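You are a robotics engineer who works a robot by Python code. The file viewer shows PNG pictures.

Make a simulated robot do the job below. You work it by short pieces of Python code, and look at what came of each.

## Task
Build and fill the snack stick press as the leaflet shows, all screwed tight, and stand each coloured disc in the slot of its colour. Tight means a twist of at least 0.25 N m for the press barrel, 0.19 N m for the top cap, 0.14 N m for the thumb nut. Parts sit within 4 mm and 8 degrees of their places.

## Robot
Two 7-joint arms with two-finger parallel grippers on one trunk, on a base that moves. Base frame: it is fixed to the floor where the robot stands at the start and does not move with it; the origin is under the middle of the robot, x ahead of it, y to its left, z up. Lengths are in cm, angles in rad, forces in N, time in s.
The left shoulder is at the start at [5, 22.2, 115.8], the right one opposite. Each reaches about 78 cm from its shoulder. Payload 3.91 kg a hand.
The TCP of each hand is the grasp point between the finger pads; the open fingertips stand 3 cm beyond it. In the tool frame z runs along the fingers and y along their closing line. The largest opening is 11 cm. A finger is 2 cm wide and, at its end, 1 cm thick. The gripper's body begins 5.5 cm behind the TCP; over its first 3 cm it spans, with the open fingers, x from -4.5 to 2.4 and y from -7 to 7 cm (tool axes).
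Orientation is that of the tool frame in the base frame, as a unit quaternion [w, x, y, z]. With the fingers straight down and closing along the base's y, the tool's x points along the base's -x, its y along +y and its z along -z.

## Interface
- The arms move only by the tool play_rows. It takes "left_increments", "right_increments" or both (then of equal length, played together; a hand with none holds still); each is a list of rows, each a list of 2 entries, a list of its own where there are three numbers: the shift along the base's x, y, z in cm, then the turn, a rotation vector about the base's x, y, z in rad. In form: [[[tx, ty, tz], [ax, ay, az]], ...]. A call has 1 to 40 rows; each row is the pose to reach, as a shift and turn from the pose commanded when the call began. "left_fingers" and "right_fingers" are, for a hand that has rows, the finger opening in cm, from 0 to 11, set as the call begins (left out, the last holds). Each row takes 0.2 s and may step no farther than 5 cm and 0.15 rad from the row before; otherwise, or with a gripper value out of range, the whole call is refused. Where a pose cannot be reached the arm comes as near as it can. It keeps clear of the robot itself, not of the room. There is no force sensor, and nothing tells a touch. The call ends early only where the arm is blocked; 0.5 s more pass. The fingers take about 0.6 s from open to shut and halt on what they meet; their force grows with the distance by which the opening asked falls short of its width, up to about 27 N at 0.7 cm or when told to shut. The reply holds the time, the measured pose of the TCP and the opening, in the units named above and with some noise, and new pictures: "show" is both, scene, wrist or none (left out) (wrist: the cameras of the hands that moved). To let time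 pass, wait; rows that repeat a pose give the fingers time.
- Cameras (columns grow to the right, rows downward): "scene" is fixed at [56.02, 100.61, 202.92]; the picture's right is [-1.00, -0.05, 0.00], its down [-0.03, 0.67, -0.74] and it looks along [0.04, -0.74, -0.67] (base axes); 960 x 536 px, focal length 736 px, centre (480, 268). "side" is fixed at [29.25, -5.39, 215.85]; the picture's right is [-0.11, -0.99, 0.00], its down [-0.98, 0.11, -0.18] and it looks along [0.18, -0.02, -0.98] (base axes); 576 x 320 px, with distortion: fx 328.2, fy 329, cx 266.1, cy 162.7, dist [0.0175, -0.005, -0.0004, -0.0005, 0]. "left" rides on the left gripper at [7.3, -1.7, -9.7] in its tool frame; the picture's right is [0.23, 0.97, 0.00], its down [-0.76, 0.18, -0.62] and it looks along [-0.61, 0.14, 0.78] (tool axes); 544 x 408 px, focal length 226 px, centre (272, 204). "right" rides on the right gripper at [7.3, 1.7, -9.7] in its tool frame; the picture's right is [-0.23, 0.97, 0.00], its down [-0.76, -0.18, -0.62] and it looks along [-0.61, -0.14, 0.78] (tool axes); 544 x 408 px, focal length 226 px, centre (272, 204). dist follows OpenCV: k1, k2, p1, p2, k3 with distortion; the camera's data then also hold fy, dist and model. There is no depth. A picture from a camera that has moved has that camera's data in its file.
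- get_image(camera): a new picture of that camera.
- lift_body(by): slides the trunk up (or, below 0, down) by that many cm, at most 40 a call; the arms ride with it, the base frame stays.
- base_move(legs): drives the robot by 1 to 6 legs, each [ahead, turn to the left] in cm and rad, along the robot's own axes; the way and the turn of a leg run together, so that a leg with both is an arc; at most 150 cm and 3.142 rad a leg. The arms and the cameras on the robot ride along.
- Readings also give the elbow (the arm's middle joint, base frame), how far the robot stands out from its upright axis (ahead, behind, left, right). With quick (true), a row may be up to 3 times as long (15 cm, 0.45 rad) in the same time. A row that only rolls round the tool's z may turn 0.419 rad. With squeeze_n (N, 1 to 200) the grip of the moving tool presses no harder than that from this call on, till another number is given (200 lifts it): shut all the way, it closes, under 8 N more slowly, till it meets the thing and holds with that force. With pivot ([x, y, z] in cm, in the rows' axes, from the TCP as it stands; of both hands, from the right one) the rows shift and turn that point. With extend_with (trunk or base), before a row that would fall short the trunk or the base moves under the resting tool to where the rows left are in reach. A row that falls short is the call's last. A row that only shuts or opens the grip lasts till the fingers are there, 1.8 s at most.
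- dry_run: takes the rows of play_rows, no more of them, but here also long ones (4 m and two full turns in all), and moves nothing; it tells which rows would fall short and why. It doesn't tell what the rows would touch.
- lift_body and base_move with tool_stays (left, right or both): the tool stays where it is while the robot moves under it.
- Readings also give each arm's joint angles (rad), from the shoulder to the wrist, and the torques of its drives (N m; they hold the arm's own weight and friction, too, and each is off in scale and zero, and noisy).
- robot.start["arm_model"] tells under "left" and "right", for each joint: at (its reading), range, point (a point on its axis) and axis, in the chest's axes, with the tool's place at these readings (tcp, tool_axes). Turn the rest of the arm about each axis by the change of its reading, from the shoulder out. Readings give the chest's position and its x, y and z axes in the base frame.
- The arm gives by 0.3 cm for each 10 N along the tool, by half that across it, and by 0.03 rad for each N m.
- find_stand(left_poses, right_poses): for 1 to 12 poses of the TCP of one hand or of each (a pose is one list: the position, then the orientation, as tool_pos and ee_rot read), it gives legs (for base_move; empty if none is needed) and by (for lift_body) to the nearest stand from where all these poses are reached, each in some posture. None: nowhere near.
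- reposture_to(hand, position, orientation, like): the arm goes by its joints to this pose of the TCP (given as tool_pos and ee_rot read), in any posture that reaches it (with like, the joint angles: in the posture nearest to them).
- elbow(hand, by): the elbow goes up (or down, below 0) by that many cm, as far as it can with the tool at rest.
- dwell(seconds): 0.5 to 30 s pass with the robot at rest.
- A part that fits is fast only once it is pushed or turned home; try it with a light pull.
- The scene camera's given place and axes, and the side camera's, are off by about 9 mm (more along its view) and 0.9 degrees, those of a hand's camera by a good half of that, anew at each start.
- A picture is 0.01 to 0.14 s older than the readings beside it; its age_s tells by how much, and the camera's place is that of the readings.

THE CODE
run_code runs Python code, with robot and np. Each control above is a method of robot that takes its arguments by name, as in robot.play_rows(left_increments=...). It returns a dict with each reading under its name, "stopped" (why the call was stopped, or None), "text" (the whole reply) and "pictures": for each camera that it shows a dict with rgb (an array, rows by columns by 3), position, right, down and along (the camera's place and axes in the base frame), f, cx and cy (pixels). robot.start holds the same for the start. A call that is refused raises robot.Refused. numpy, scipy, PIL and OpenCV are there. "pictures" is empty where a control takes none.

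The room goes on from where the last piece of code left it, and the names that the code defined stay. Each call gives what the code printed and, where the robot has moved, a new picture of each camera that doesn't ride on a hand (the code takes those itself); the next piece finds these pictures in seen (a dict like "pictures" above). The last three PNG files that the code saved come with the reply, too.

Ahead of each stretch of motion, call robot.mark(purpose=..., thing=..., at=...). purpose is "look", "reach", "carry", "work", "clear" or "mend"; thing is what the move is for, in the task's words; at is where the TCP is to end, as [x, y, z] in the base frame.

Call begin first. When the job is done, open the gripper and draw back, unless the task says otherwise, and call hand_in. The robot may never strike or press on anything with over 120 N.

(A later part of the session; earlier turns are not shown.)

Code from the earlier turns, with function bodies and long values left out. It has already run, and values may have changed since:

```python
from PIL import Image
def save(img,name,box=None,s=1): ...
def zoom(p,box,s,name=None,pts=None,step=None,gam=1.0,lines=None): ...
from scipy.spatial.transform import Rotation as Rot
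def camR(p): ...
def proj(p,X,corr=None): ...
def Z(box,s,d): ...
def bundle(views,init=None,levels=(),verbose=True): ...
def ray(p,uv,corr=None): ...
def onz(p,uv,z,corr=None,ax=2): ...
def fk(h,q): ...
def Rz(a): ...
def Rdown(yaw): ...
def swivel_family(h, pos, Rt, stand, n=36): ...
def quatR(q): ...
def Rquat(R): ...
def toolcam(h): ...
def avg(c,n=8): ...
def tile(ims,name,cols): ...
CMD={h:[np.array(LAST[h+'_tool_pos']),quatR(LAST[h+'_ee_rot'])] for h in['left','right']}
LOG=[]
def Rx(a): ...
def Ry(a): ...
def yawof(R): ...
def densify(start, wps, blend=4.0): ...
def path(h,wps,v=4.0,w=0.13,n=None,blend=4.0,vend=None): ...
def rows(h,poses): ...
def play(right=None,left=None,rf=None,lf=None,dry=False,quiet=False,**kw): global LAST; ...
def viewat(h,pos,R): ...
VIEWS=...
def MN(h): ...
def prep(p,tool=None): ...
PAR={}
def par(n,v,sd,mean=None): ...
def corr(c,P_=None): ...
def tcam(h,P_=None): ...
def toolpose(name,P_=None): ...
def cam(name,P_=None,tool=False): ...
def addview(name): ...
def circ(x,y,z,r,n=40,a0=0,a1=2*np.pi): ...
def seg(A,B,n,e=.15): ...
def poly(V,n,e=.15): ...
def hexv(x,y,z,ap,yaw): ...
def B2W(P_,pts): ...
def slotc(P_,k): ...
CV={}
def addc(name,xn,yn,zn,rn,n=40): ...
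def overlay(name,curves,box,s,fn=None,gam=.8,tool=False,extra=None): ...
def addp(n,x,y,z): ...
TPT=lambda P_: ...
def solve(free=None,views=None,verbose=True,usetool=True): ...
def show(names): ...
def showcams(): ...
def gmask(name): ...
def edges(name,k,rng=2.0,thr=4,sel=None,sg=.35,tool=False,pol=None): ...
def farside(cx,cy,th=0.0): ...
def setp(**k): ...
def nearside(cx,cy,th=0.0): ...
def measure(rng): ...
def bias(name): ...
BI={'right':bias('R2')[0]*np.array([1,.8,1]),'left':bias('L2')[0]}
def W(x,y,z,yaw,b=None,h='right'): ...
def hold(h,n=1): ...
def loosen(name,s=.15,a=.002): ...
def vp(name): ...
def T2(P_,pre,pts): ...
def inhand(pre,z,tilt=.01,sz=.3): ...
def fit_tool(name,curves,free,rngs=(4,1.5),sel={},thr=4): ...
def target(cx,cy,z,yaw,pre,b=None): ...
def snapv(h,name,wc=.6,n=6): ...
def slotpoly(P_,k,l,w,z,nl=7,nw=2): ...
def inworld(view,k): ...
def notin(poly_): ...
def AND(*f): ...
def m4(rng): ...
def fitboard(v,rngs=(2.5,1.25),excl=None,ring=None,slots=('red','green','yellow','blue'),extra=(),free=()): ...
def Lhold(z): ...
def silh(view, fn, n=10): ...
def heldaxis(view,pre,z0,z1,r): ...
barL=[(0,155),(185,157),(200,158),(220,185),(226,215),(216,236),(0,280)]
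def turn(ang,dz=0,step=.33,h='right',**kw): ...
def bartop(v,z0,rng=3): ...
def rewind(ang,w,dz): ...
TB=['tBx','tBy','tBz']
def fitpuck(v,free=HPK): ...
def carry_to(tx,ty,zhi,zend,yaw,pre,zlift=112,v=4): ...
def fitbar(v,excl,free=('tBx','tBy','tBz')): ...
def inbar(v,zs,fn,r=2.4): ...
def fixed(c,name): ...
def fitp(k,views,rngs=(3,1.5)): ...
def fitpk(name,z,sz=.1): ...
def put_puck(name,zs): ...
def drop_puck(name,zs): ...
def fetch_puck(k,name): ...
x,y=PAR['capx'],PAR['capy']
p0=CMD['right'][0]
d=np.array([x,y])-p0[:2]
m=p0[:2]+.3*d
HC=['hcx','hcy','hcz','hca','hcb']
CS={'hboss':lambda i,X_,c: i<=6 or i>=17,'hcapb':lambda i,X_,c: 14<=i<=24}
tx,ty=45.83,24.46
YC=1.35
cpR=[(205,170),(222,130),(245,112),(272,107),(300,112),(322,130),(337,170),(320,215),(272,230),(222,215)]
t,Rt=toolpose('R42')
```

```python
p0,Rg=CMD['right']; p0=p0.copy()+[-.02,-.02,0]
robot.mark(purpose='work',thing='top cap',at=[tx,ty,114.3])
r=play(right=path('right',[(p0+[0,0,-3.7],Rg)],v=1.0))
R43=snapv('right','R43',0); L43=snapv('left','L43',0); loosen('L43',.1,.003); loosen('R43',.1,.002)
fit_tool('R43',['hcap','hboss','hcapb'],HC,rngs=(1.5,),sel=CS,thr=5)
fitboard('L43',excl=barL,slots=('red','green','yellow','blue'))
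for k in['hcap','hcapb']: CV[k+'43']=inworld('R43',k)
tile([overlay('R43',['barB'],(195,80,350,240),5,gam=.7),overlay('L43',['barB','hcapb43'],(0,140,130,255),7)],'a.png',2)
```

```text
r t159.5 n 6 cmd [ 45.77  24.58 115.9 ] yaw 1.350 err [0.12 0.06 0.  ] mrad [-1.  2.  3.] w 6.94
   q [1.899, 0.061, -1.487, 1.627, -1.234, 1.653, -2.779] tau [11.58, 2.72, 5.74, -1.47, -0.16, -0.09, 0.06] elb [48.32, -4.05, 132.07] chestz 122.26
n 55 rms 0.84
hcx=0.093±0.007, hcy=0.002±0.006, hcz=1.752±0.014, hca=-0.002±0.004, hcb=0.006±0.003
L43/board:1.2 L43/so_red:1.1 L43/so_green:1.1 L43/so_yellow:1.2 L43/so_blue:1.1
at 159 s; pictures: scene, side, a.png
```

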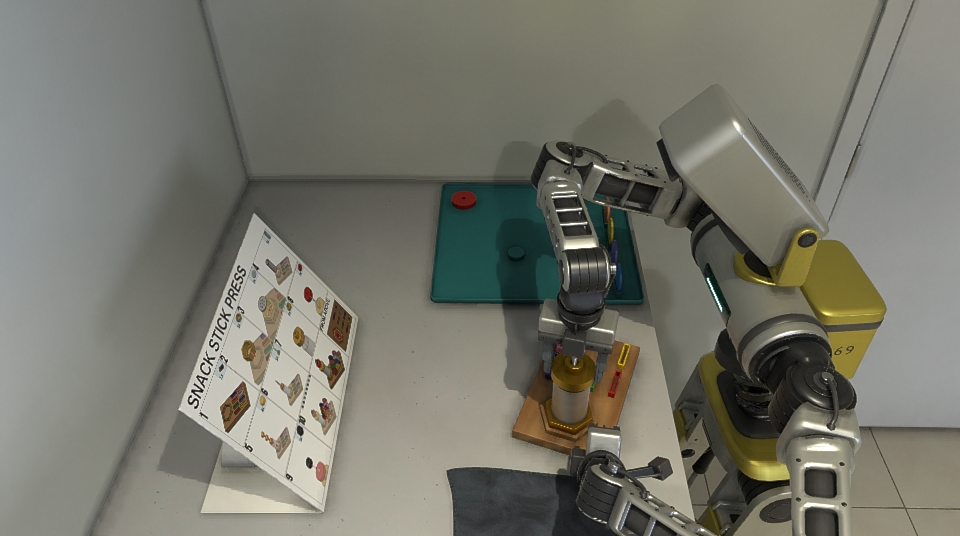

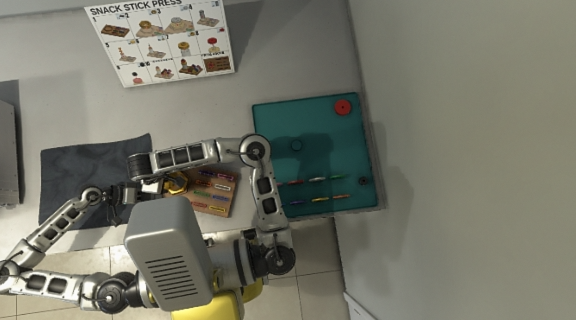

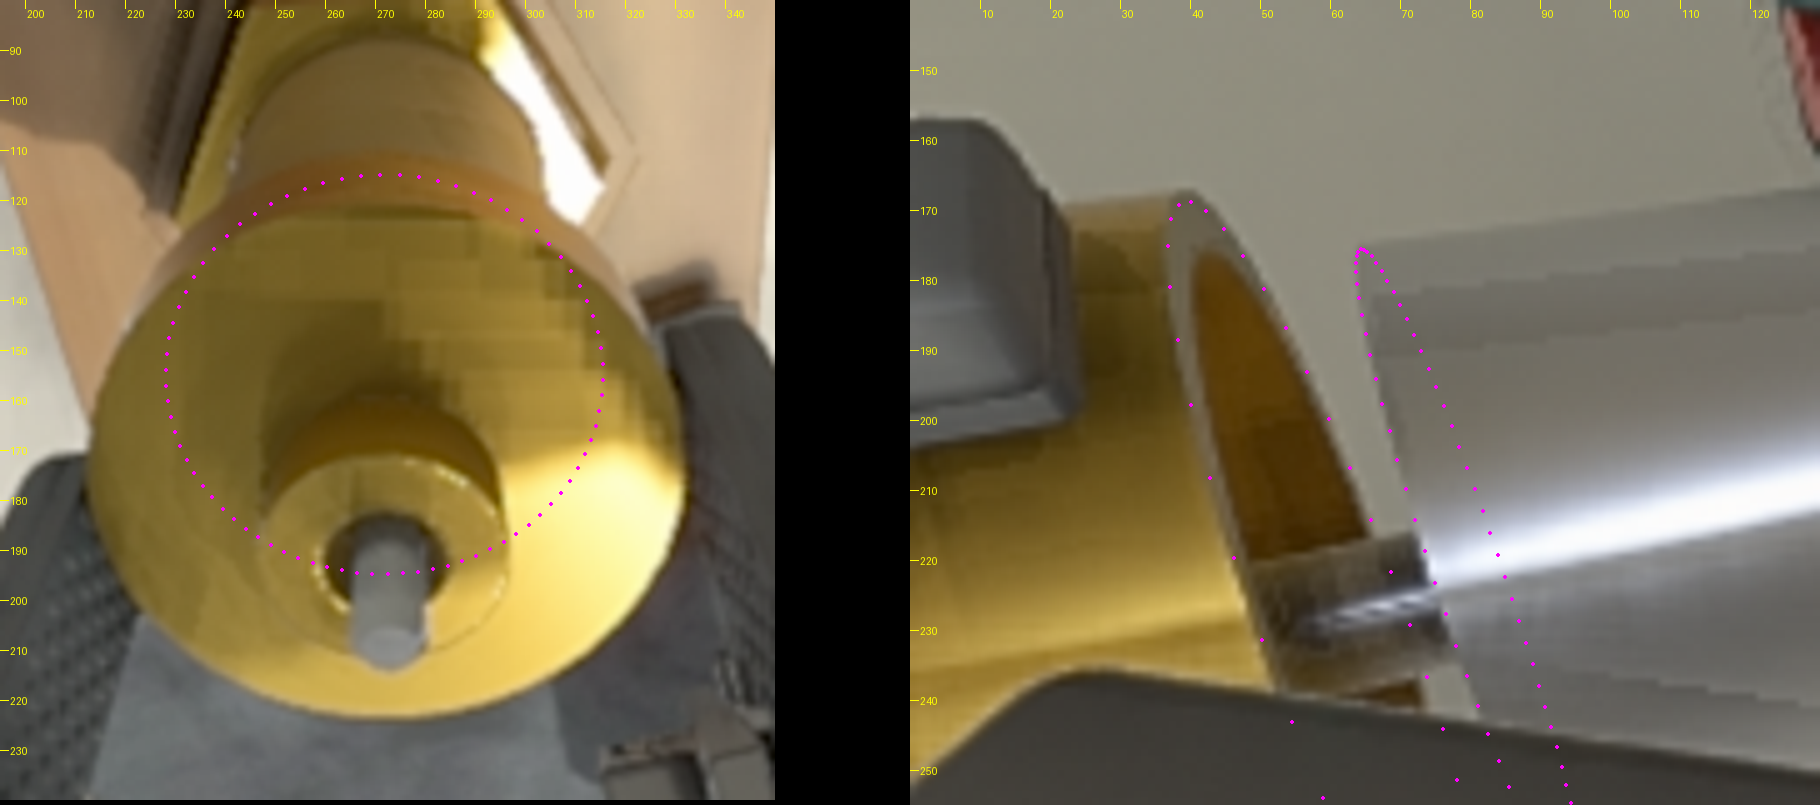

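```python
p0,Rg=CMD['right']; p0=p0.copy()
r=play(right=[(p0+[0,0,-z],Rg) for z in(.45,.85,1.2)])
for i in range(3):
    if LOG[-1][3][2]>.15: break
    p0=CMD['right'][0].copy(); r=play(right=[(p0+[0,0,-.4],Rg)])
zoom(avg('left',3),(0,140,130,255),7,'a.png')
```

```text
r t160.3 n 3 cmd [ 45.77  24.58 114.7 ] yaw 1.350 err [ 0.18  0.03 -0.08] mrad [-1.  2.  3.] w 6.94
   q [1.878, 0.063, -1.504, 1.642, -1.255, 1.632, -2.77] tau [12.1, 2.28, 5.85, -1.46, -0.14, -0.06, 0.03] elb [48.75, -3.85, 131.44] chestz 122.26
r t160.8 n 1 cmd [ 45.77  24.58 114.3 ] yaw 1.350 err [0.19 0.03 0.11] mrad [-1.  2.  3.] w 6.94
   q [1.874, 0.063, -1.506, 1.646, -1.26, 1.628, -2.768] tau [10.91, 1.16, 5.22, -1.32, 0.21, 0.29, -0.04] elb [48.63, -4.23, 131.03] chestz 122.27
r t161.1 n 1 cmd [ 45.77  24.58 113.9 ] yaw 1.350 err [0.19 0.03 0.5 ] mrad [-1.  2.  3.] w 6.94
   q [1.873, 0.063, -1.506, 1.646, -1.262, 1.628, -2.77] tau [7.56, 0.68, 2.35, -0.2, 0.04, -0.22, -0.03] elb [48.63, -4.23, 131.03] chestz 122.28
at 161 s; pictures: scene, side, a.png
```

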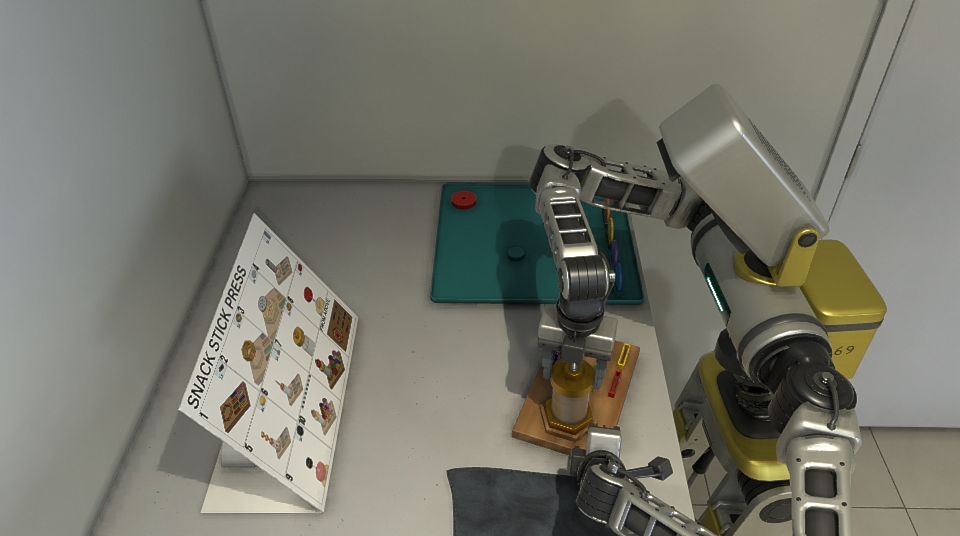

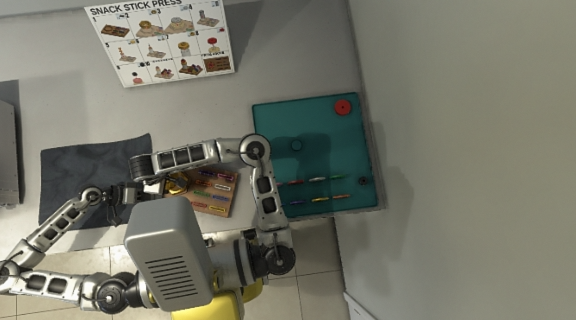

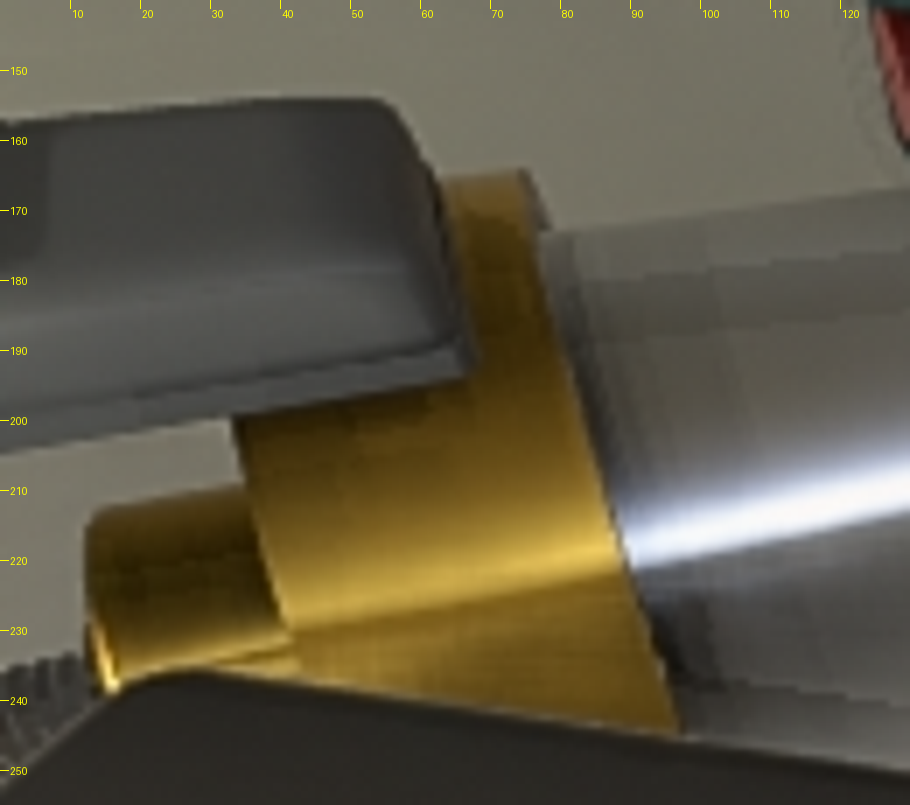

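```python
def turnposes(ang,dz=0,step=.4,off=(0,0),h='right',dz0=0):
    p0,Rg=CMD[h]; p0=p0.copy(); n=max(1,int(np.ceil(abs(ang)/step))); o=np.array([off[0],off[1],0]); c=p0+Rg@o
    out=[]
    for i in range(n):
        R=Rz(-ang*(i+1)/n)@Rg; out.append((c-R@o+[0,0,dz0+dz*(i+1)/n],R))
    return out
OFF=(.093,0)
def tight(r,th): return abs(r['right_joint torques'][6])>th or LOG[-1][4][2]>.010
tot=0
for i,(a,dz,dz0) in enumerate([(3.6,-.1,.25),(1.2,-.04,0),(1.2,-.04,0)]):
    r=play(right=turnposes(a,dz,off=OFF,dz0=dz0),**({'squeeze_n':13} if i==0 else {})); tot+=a
    if tight(r,.17): break
print(tot,r["right joints allow a turn about the tool's z of"])
zoom(avg('left',3),(0,140,130,255),7,'a.png')
```

```text
Traceback (most recent call last):
  File "code71", line 12, in <module>
    r=play(right=turnposes(a,dz,off=OFF,dz0=dz0),**({'squeeze_n':13} if i==0 else {})); tot+=a
  File "code12", line 55, in play
    r=robot.play_rows(**a,**kw); LAST=r
Refused: row 1 steps farther than a row can; nothing moved
at 161 s; pictures: scene, side
```

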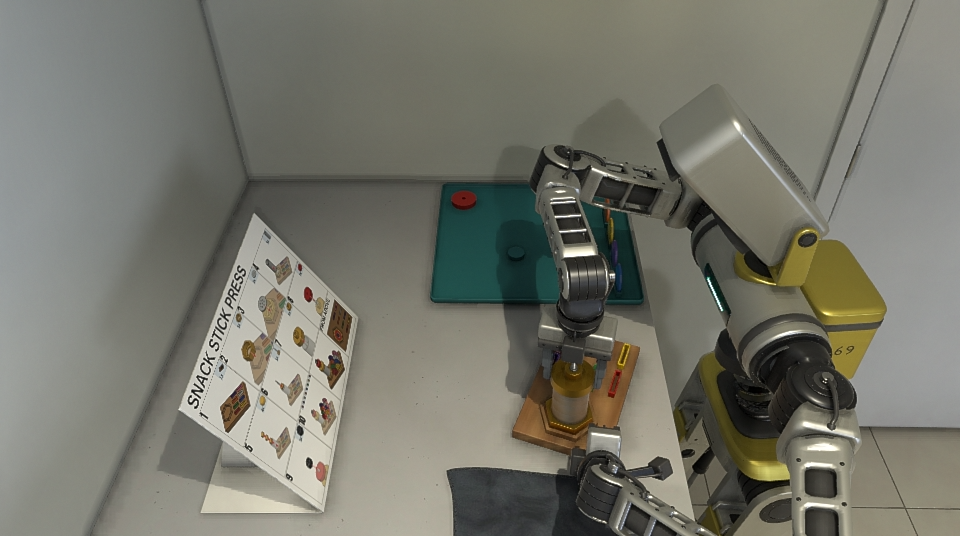

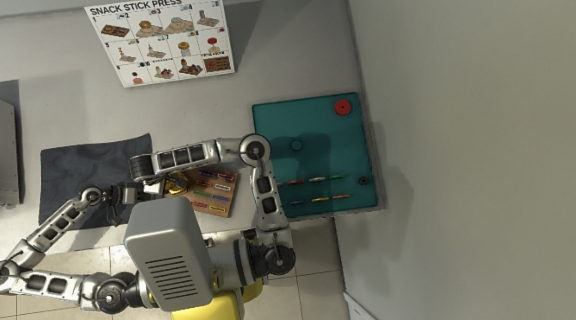

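```python
def turnposes(ang,dz=0,step=.4,off=(0,0),h='right',dz0=0):
    p0,Rg=CMD[h]; p0=p0.copy(); o=np.array([off[0],off[1],0]); c=p0+Rg@o
    a0=np.sign(ang)*.14 if dz0 else 0; n=max(1,int(np.ceil(abs(ang-a0)/step)))
    A=([a0] if dz0 else [])+[a0+(ang-a0)*(i+1)/n for i in range(n)]
    return [(c-Rz(-a)@Rg@o+[0,0,dz0+dz*a/ang],Rz(-a)@Rg) for a in A]
tot=0
for i,(a,dz,dz0) in enumerate([(3.7,-.1,.25),(1.2,-.04,0),(1.15,-.04,0)]):
    r=play(right=turnposes(a,dz,off=OFF,dz0=dz0),**({'squeeze_n':13} if i==0 else {})); tot+=a
    if tight(r,.17): break
print(tot,r["right joints allow a turn about the tool's z of"])
zoom(avg('left',3),(0,140,130,255),7,'a.png')
```

```text
r t163.5 n 10 cmd [ 45.68  24.42 114.05] yaw -2.350 err [0.08 0.04 0.17] mrad [-2. -1.  3.] w 6.97
   q [2.313, -0.003, -1.953, 1.658, -0.812, 1.23, 0.702] tau [9.14, 2.37, 3.19, -2.52, 0.02, -0.43, 0.09] elb [42.36, -2.91, 141.55] chestz 122.12
r t164.6 n 3 cmd [ 45.66  24.52 114.01] yaw 2.733 err [0.03 0.08 0.15] mrad [ 1. -4.  6.] w 6.97
   q [2.51, -0.108, -2.152, 1.658, -0.532, 1.086, 1.709] tau [6.93, 3.67, 1.94, -3.01, 0.11, 0.18, 0.07] elb [37.65, -0.48, 145.0] chestz 122.1
r t165.7 n 3 cmd [ 45.75  24.58 113.97] yaw 1.583 err [ 0.14 -0.04  0.26] mrad [ 1. -4. -1.] w 6.97
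   q [2.601, -0.18, -2.251, 1.655, -0.363, 1.03, 2.738] tau [7.3, 3.91, 1.33, -2.84, 0.12, -0.09, 0.06] elb [35.36, 1.07, 146.48] chestz 122.22
6.050000000000001 [0.175, -6.283]
at 166 s; pictures: scene, side, a.png
```

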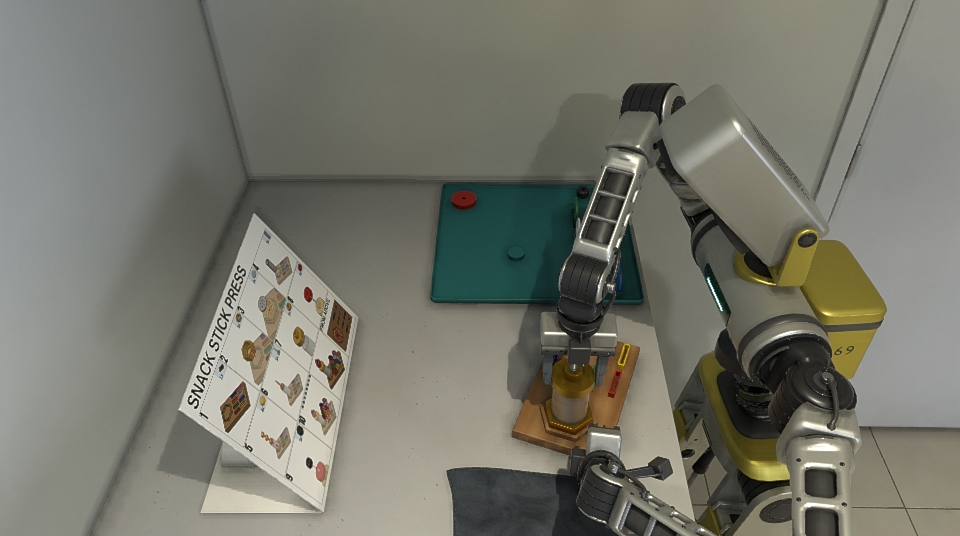

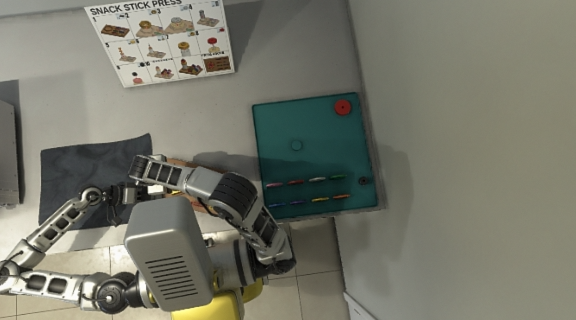

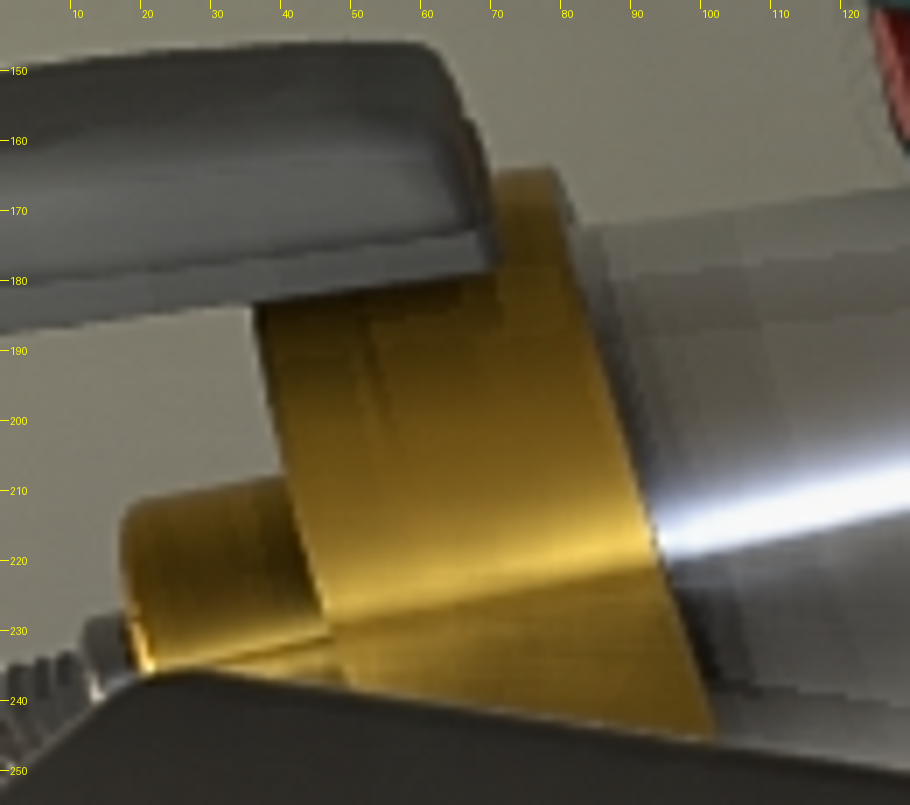

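```python
def rewind(ang,w,dz,axis=None):
    play(right=hold('right'),rf=w,quiet=True)
    p0,Rg=CMD['right']; p0=p0.copy(); n=int(np.ceil(ang/.41)); d=np.array([0,0,dz],float)
    if axis is not None: d[:2]=np.array(axis)-p0[:2]
    return play(right=[(p0+d*(i+1)/n,Rz(ang*(i+1)/n)@Rg) for i in range(n)],quiet=True)
def stroke(steps,th,sq=13):
    play(right=hold('right'),rf=0,squeeze_n=sq,quiet=True); tot=0
    for a,dz in steps:
        r=turn(a,dz,step=.41); tot+=a
        if tight(r,th): print('TIGHTENING'); break
    print(tot,r["right joints allow a turn about the tool's z of"]); return r
rewind(6.1,8.2,.15,axis=(45.75,24.49))
stroke([(2.0,-.2),(2.0,-.06),(2.05,-.06)],.17)
zoom(avg('left',3),(0,140,130,255),7,'a.png')
```

```text
r t172.3 n 5 cmd [ 45.75  24.49 113.92] yaw -0.600 err [0.01 0.   0.2 ] mrad [-1. -4. -1.] w 6.84
   q [1.993, 0.066, -1.634, 1.656, -1.155, 1.506, -0.853] tau [10.62, 1.65, 3.82, -1.55, -0.18, -0.02, 0.07] elb [47.48, -4.39, 134.11] chestz 122.11
r t174.0 n 5 cmd [ 45.75  24.49 113.86] yaw -2.600 err [ 0.12 -0.02  0.14] mrad [-2. -1. -8.] w 6.84
   q [2.239, 0.019, -1.888, 1.656, -0.899, 1.279, 1.014] tau [9.7, 2.23, 3.4, -2.02, 0.17, 0.02, 0.1] elb [43.76, -3.47, 140.15] chestz 122.16
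r t175.4 n 5 cmd [ 45.75  24.49 113.8 ] yaw 1.633 err [ 0.13 -0.12  0.26] mrad [ 4. -1. -4.] w 6.84
   q [2.567, -0.154, -2.225, 1.663, -0.419, 1.037, 2.73] tau [8.38, 4.32, 1.34, -3.03, -0.12, -0.12, 0.06] elb [36.17, 0.36, 145.7] chestz 122.17
6.05 [0.349, -6.283]
at 175 s; pictures: scene, side, a.png
```

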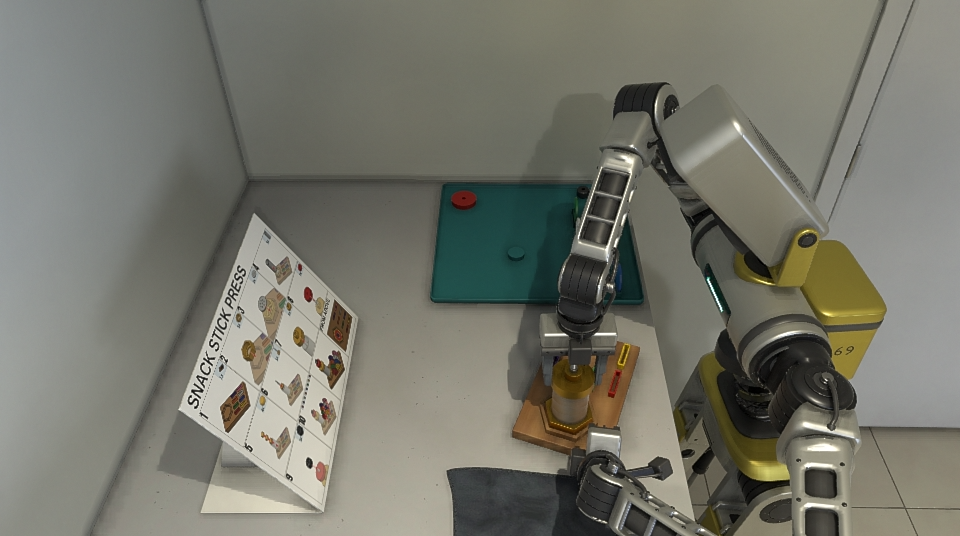

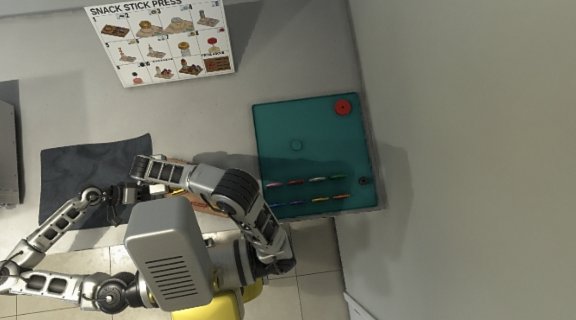

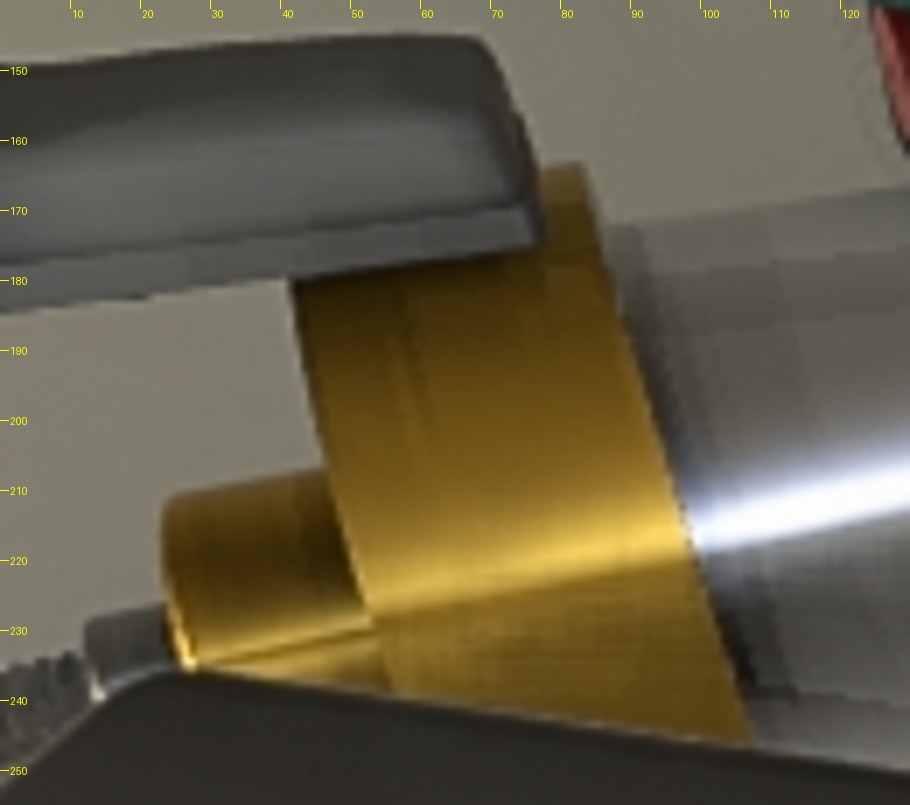

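```python
rewind(6.05,8.2,.15)
r=stroke([(1.3,-.15),(1.6,-.06),(1.6,-.06),(1.6,-.05)],.17)
zoom(avg('left',3),(0,140,130,255),7,'a.png')
```

```text
r t181.5 n 4 cmd [ 45.75  24.49 113.8 ] yaw 0.100 err [ 0.07 -0.01  0.15] mrad [ 0. -2.  0.] w 6.97
   q [1.906, 0.068, -1.555, 1.658, -1.236, 1.581, -1.524] tau [10.42, 1.39, 4.24, -0.67, 0.4, -0.06, 0.05] elb [48.12, -4.12, 132.01] chestz 122.26
r t182.8 n 4 cmd [ 45.75  24.49 113.74] yaw -1.500 err [ 0.17 -0.07  0.2 ] mrad [-1.  1. -6.] w 6.97
   q [2.079, 0.058, -1.728, 1.658, -1.068, 1.421, 0.007] tau [10.46, 1.79, 3.98, -1.65, 0.12, -0.05, 0.1] elb [46.32, -4.08, 136.35] chestz 122.0
r t183.9 n 4 cmd [ 45.75  24.49 113.68] yaw -3.100 err [ 0.17 -0.05 -0.01] mrad [ 4. -2. -4.] w 6.97
   q [2.292, 0.0, -1.946, 1.663, -0.836, 1.227, 1.471] tau [9.53, 2.95, 3.39, -2.16, 0.05, 0.05, 0.09] elb [42.74, -2.92, 141.01] chestz 122.03
r t185.2 n 4 cmd [ 45.75  24.49 113.63] yaw 1.583 err [0.2  0.03 0.12] mrad [  1.   1. -10.] w 6.97
   q [2.557, -0.154, -2.218, 1.66, -0.435, 1.04, 2.798] tau [8.23, 4.49, 1.4, -3.38, -0.03, 0.14, 0.07] elb [36.39, 0.59, 145.67] chestz 122.09
6.1 [0.349, -6.283]
at 185 s; pictures: scene, side, a.png
```

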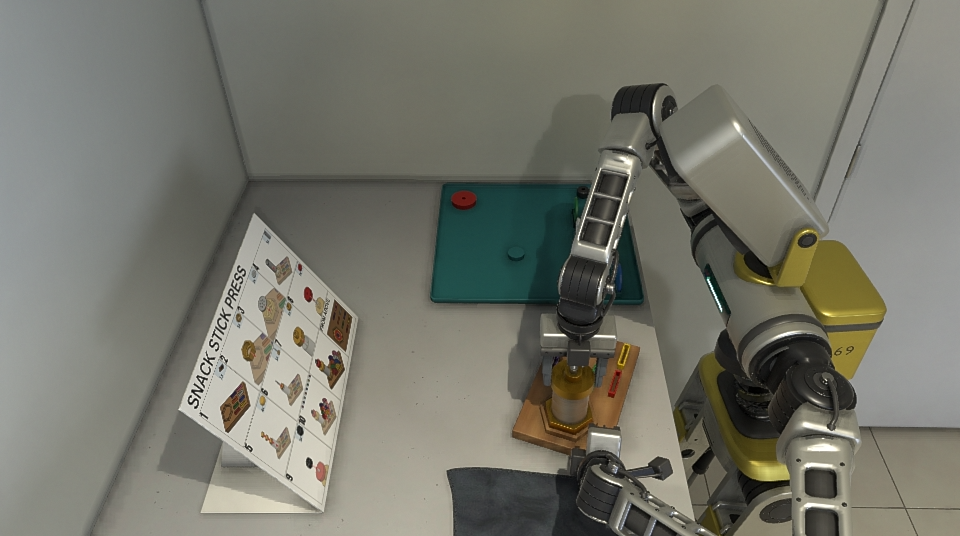

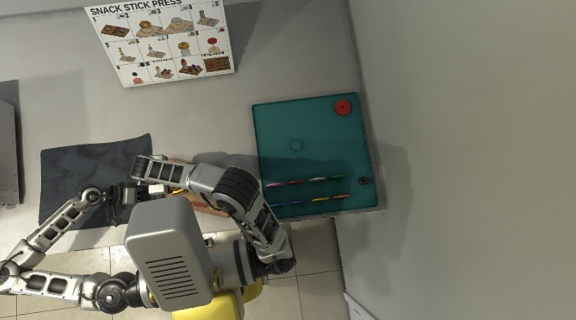

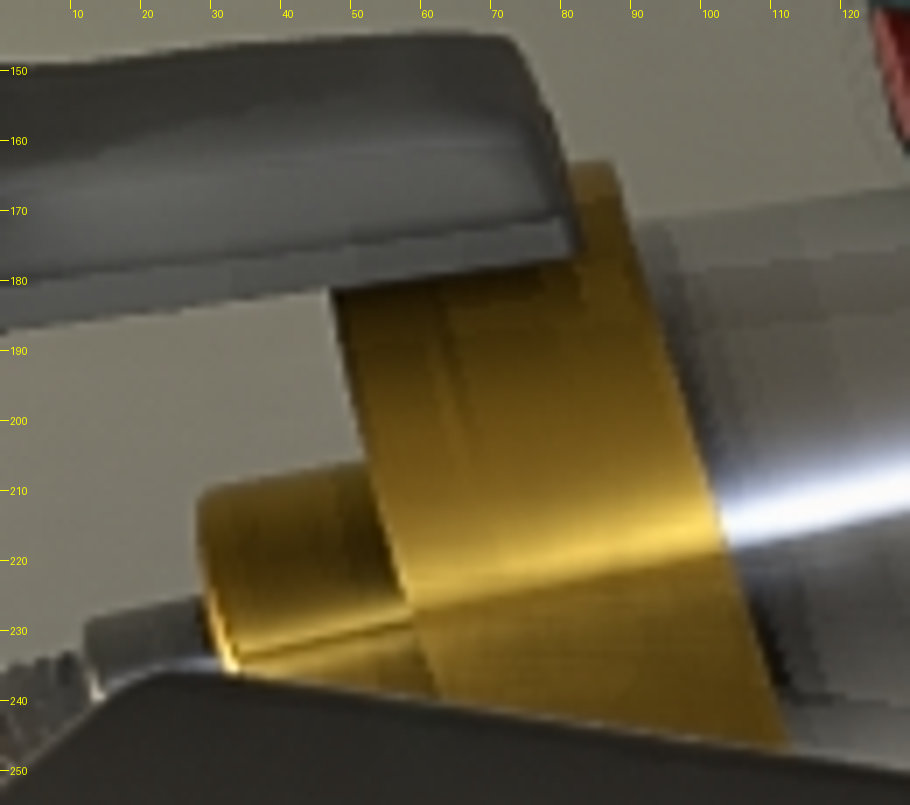

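```python
import inspect
robot.mark(purpose="work",thing="top cap",at=[45.8,24.5,113.6])
r=rewind(6.1,8.2,.15)
print(CMD['right'][0],yawof(CMD['right'][1]),r['right_joint angles'],r['right_gripper_width'])
r=stroke([(0.8,-.15),(.4,-.015),(.4,-.015),(.4,-.015)],.17)
```

```text
[ 45.75  24.49 113.78] 1.399999999999999 [1.798, 0.066, -1.456, 1.669, -1.332, 1.672, -2.791] 8.15
r t191.8 n 2 cmd [ 45.75  24.49 113.63] yaw 0.600 err [0.07 0.02 0.14] mrad [ 1. -4.  1.] w 6.96
   q [1.843, 0.068, -1.503, 1.67, -1.295, 1.628, -2.002] tau [11.3, 0.19, 5.18, -0.68, 0.29, -0.49, 0.35] elb [48.82, -4.25, 130.39] chestz 122.27
TIGHTENING
0.8 [5.585, -1.047]
at 192 s; pictures: scene, side
```

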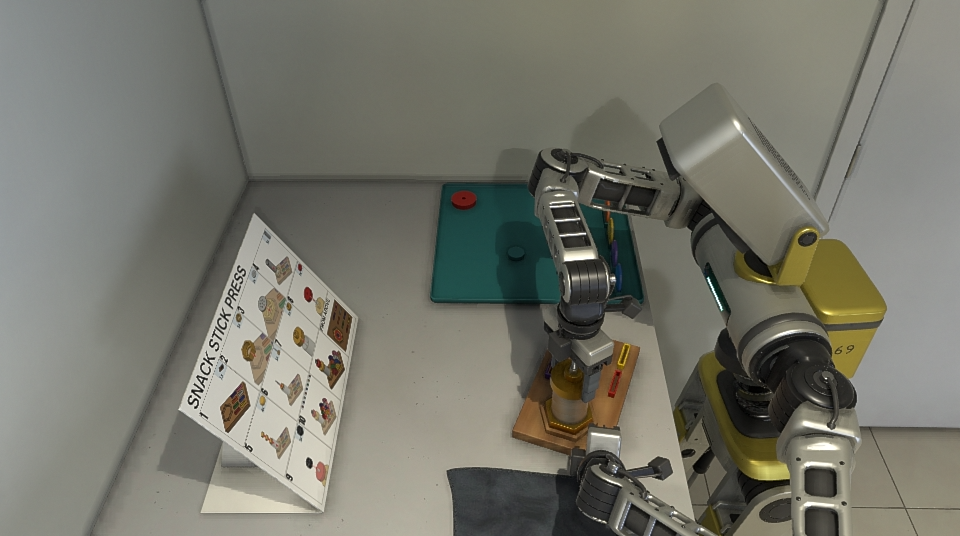

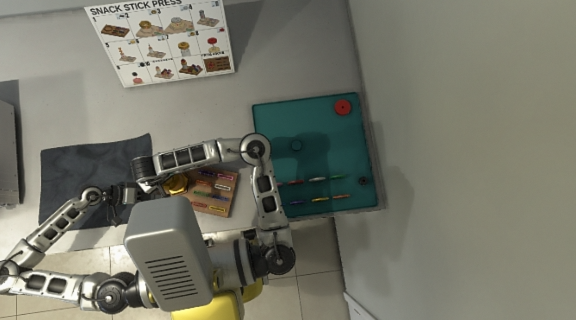

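```python
T=[];E=[]
for i in range(10):
    r=robot.get_image(camera='left')
    if 'right_joint torques' in r:
        T.append(r['right_joint torques'][6]); E.append(Rot.from_matrix(quatR(r['right_ee_rot'])@CMD['right'][1].T).as_rotvec()[2])
print(T,np.round(np.array(E)*1000))
for l in LOG[-30:]:
    if l[0]=='right': print(np.round(l[1][2],2),round(yawof(l[2]),2),np.round(l[4][2]*1000),l[5][6],l[6][6])
```

```text
[] []
114.33 0.6 -3.0 0.02 -2.021
114.33 0.6 -3.0 -0.04 -2.019
109.5 -0.0 0.0 -0.06 -2.449
102.88 -0.0 0.0 -0.04 -2.466
102.88 -0.0 0.0 -0.01 -2.464
119.6 1.35 3.0 0.04 -2.803
115.9 1.35 3.0 0.06 -2.779
114.7 1.35 3.0 0.03 -2.77
114.3 1.35 3.0 -0.04 -2.768
113.9 1.35 3.0 -0.03 -2.77
114.05 -2.35 3.0 0.09 0.702
114.01 2.73 6.0 0.07 1.709
113.97 1.58 -1.0 0.06 2.738
113.97 1.58 -1.0 -0.07 2.74
114.12 1.4 -1.0 0.07 -2.793
114.12 1.4 1.0 -0.04 -2.793
113.92 -0.6 -1.0 0.07 -0.853
113.86 -2.6 -8.0 0.1 1.014
113.8 1.63 -4.0 0.06 2.73
113.8 1.63 -0.0 -0.06 2.728
113.95 1.4 2.0 0.0 -2.796
113.95 1.4 -3.0 0.04 -2.791
113.8 0.1 0.0 0.05 -1.524
113.74 -1.5 -6.0 0.1 0.007
113.68 -3.1 -4.0 0.09 1.471
113.63 1.58 -10.0 0.07 2.798
113.63 1.58 -1.0 -0.05 2.794
113.78 1.4 -1.0 0.02 -2.791
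113.78 1.4 -1.0 0.0 -2.789
113.63 0.6 1.0 0.35 -2.002
at 192 s; pictures: none, as the robot has not moved
```

```python
r=turn(.07,0,squeeze_n=22,rf=0)
print(r['left_tool_pos'],r['left_joint torques'])
```

```text
r t192.4 n 1 cmd [ 45.75  24.49 113.63] yaw 0.530 err [0.07 0.01 0.14] mrad [-1.  4. 10.] w 6.91
   q [1.845, 0.066, -1.506, 1.665, -1.286, 1.627, -1.944] tau [11.85, 0.73, 6.08, -1.67, 0.17, -0.48, 0.35] elb [48.82, -4.38, 130.65] chestz 122.27
[41.4, 32.5, 103.94] [4.62, -0.66, 3.37, 1.23, -0.41, -0.02, -0.08]
at 192 s; pictures: scene, side
```

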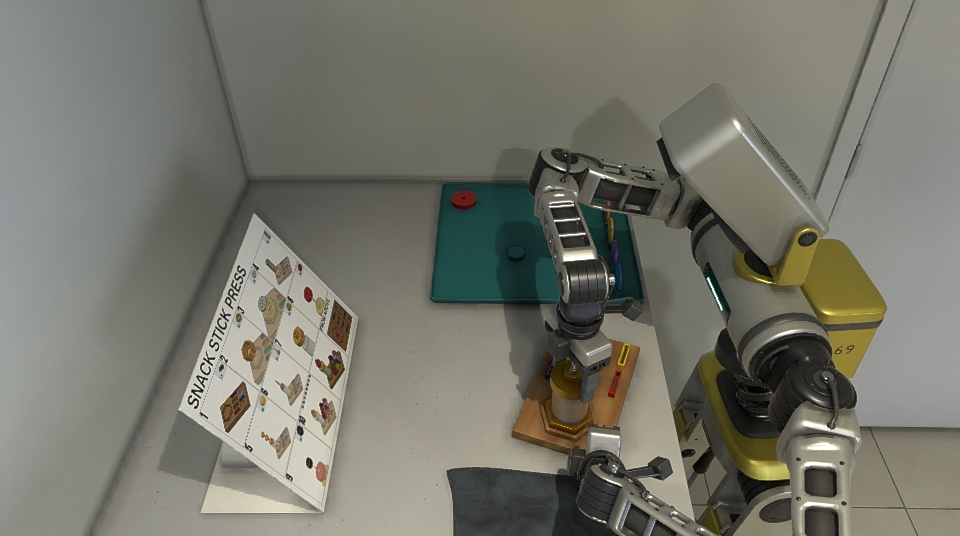

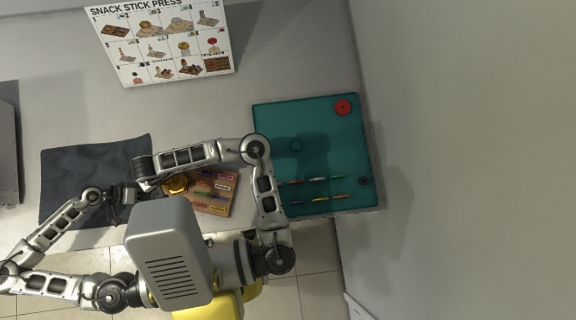

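```python
snapv('left','L44'); snapv('right','R44')
print(list(VIEWS.keys())[-10:])
a=zoom(VIEWS['L43'],(0,0,544,408),1.5); b=zoom(VIEWS['L44'],(0,0,544,408),1.5)
im=Image.new('RGB',(a.width*2,a.height)); im.paste(a,(0,0)); im.paste(b,(a.width,0)); im.save('a.png')
a=zoom(VIEWS['L43'],(0,120,200,290),4); b=zoom(VIEWS['L44'],(0,120,200,290),4)
im=Image.new('RGB',(a.width*2,a.height)); im.paste(a,(0,0)); im.paste(b,(a.width,0)); im.save('b.png')
overlay('R44',['board'],(0,0,544,408),2,'c.png')
```

```text
['R38', 'L38', 'R39', 'R40', 'R41', 'R42', 'R43', 'L43', 'L44', 'R44']
at 192 s; pictures: a.png, b.png, c.png
```

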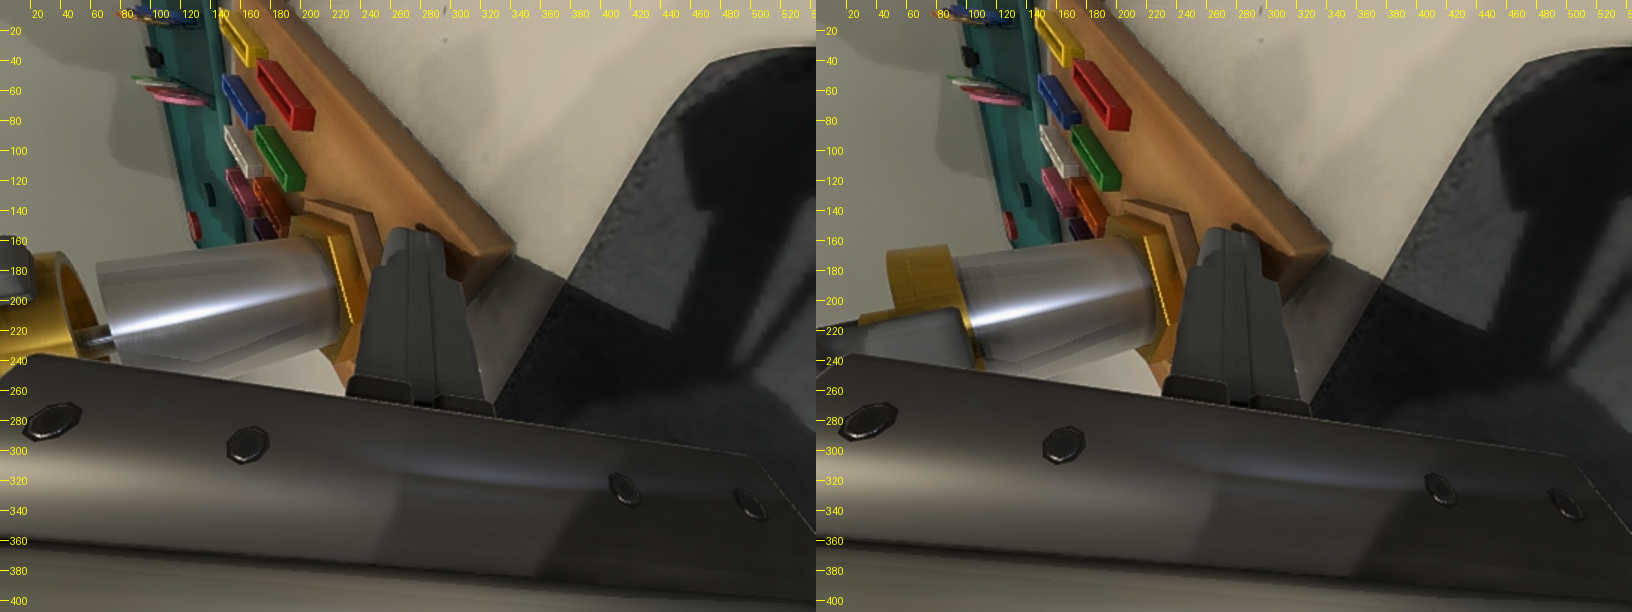

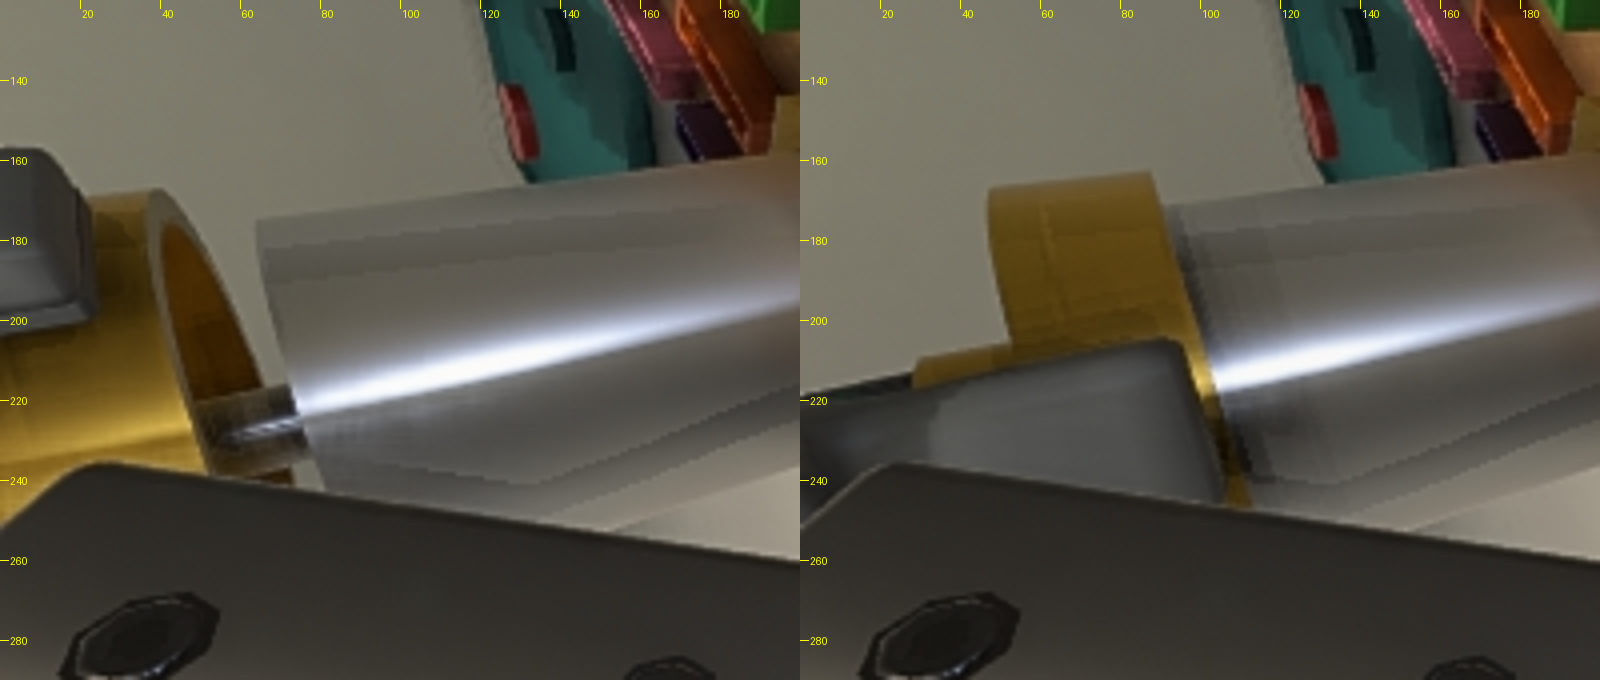

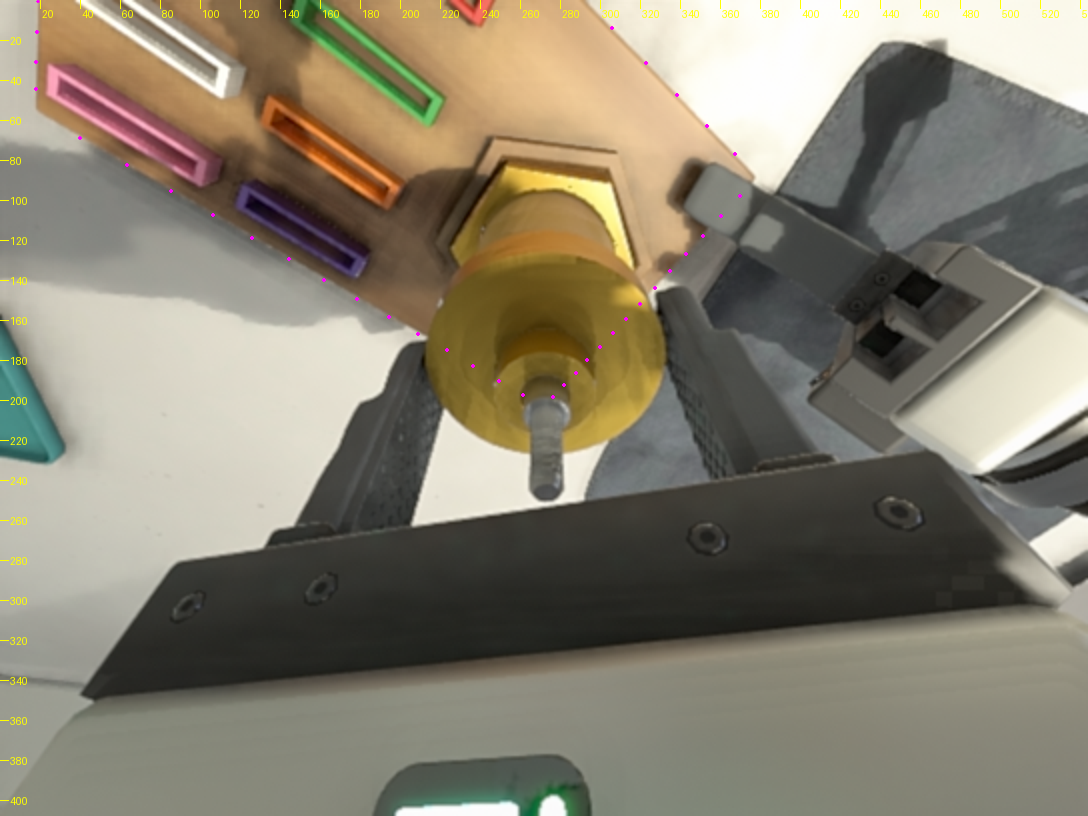

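```python
r=turn(.11,0)
print(r['left_tool_pos'],r['left_joint torques'])
```

```text
r t193.0 n 1 cmd [ 45.75  24.49 113.63] yaw 0.420 err [0.03 0.   0.14] mrad [-0.  2. 13.] w 6.93
   q [1.871, 0.07, -1.527, 1.665, -1.264, 1.606, -1.845] tau [12.08, 1.98, 5.61, -1.9, 0.34, 0.11, 0.54] elb [48.61, -4.38, 131.15] chestz 122.11
[41.39, 32.5, 103.94] [4.73, -0.89, 3.37, 1.15, -0.44, 0.19, 0.0]
at 193 s; pictures: scene, side
```

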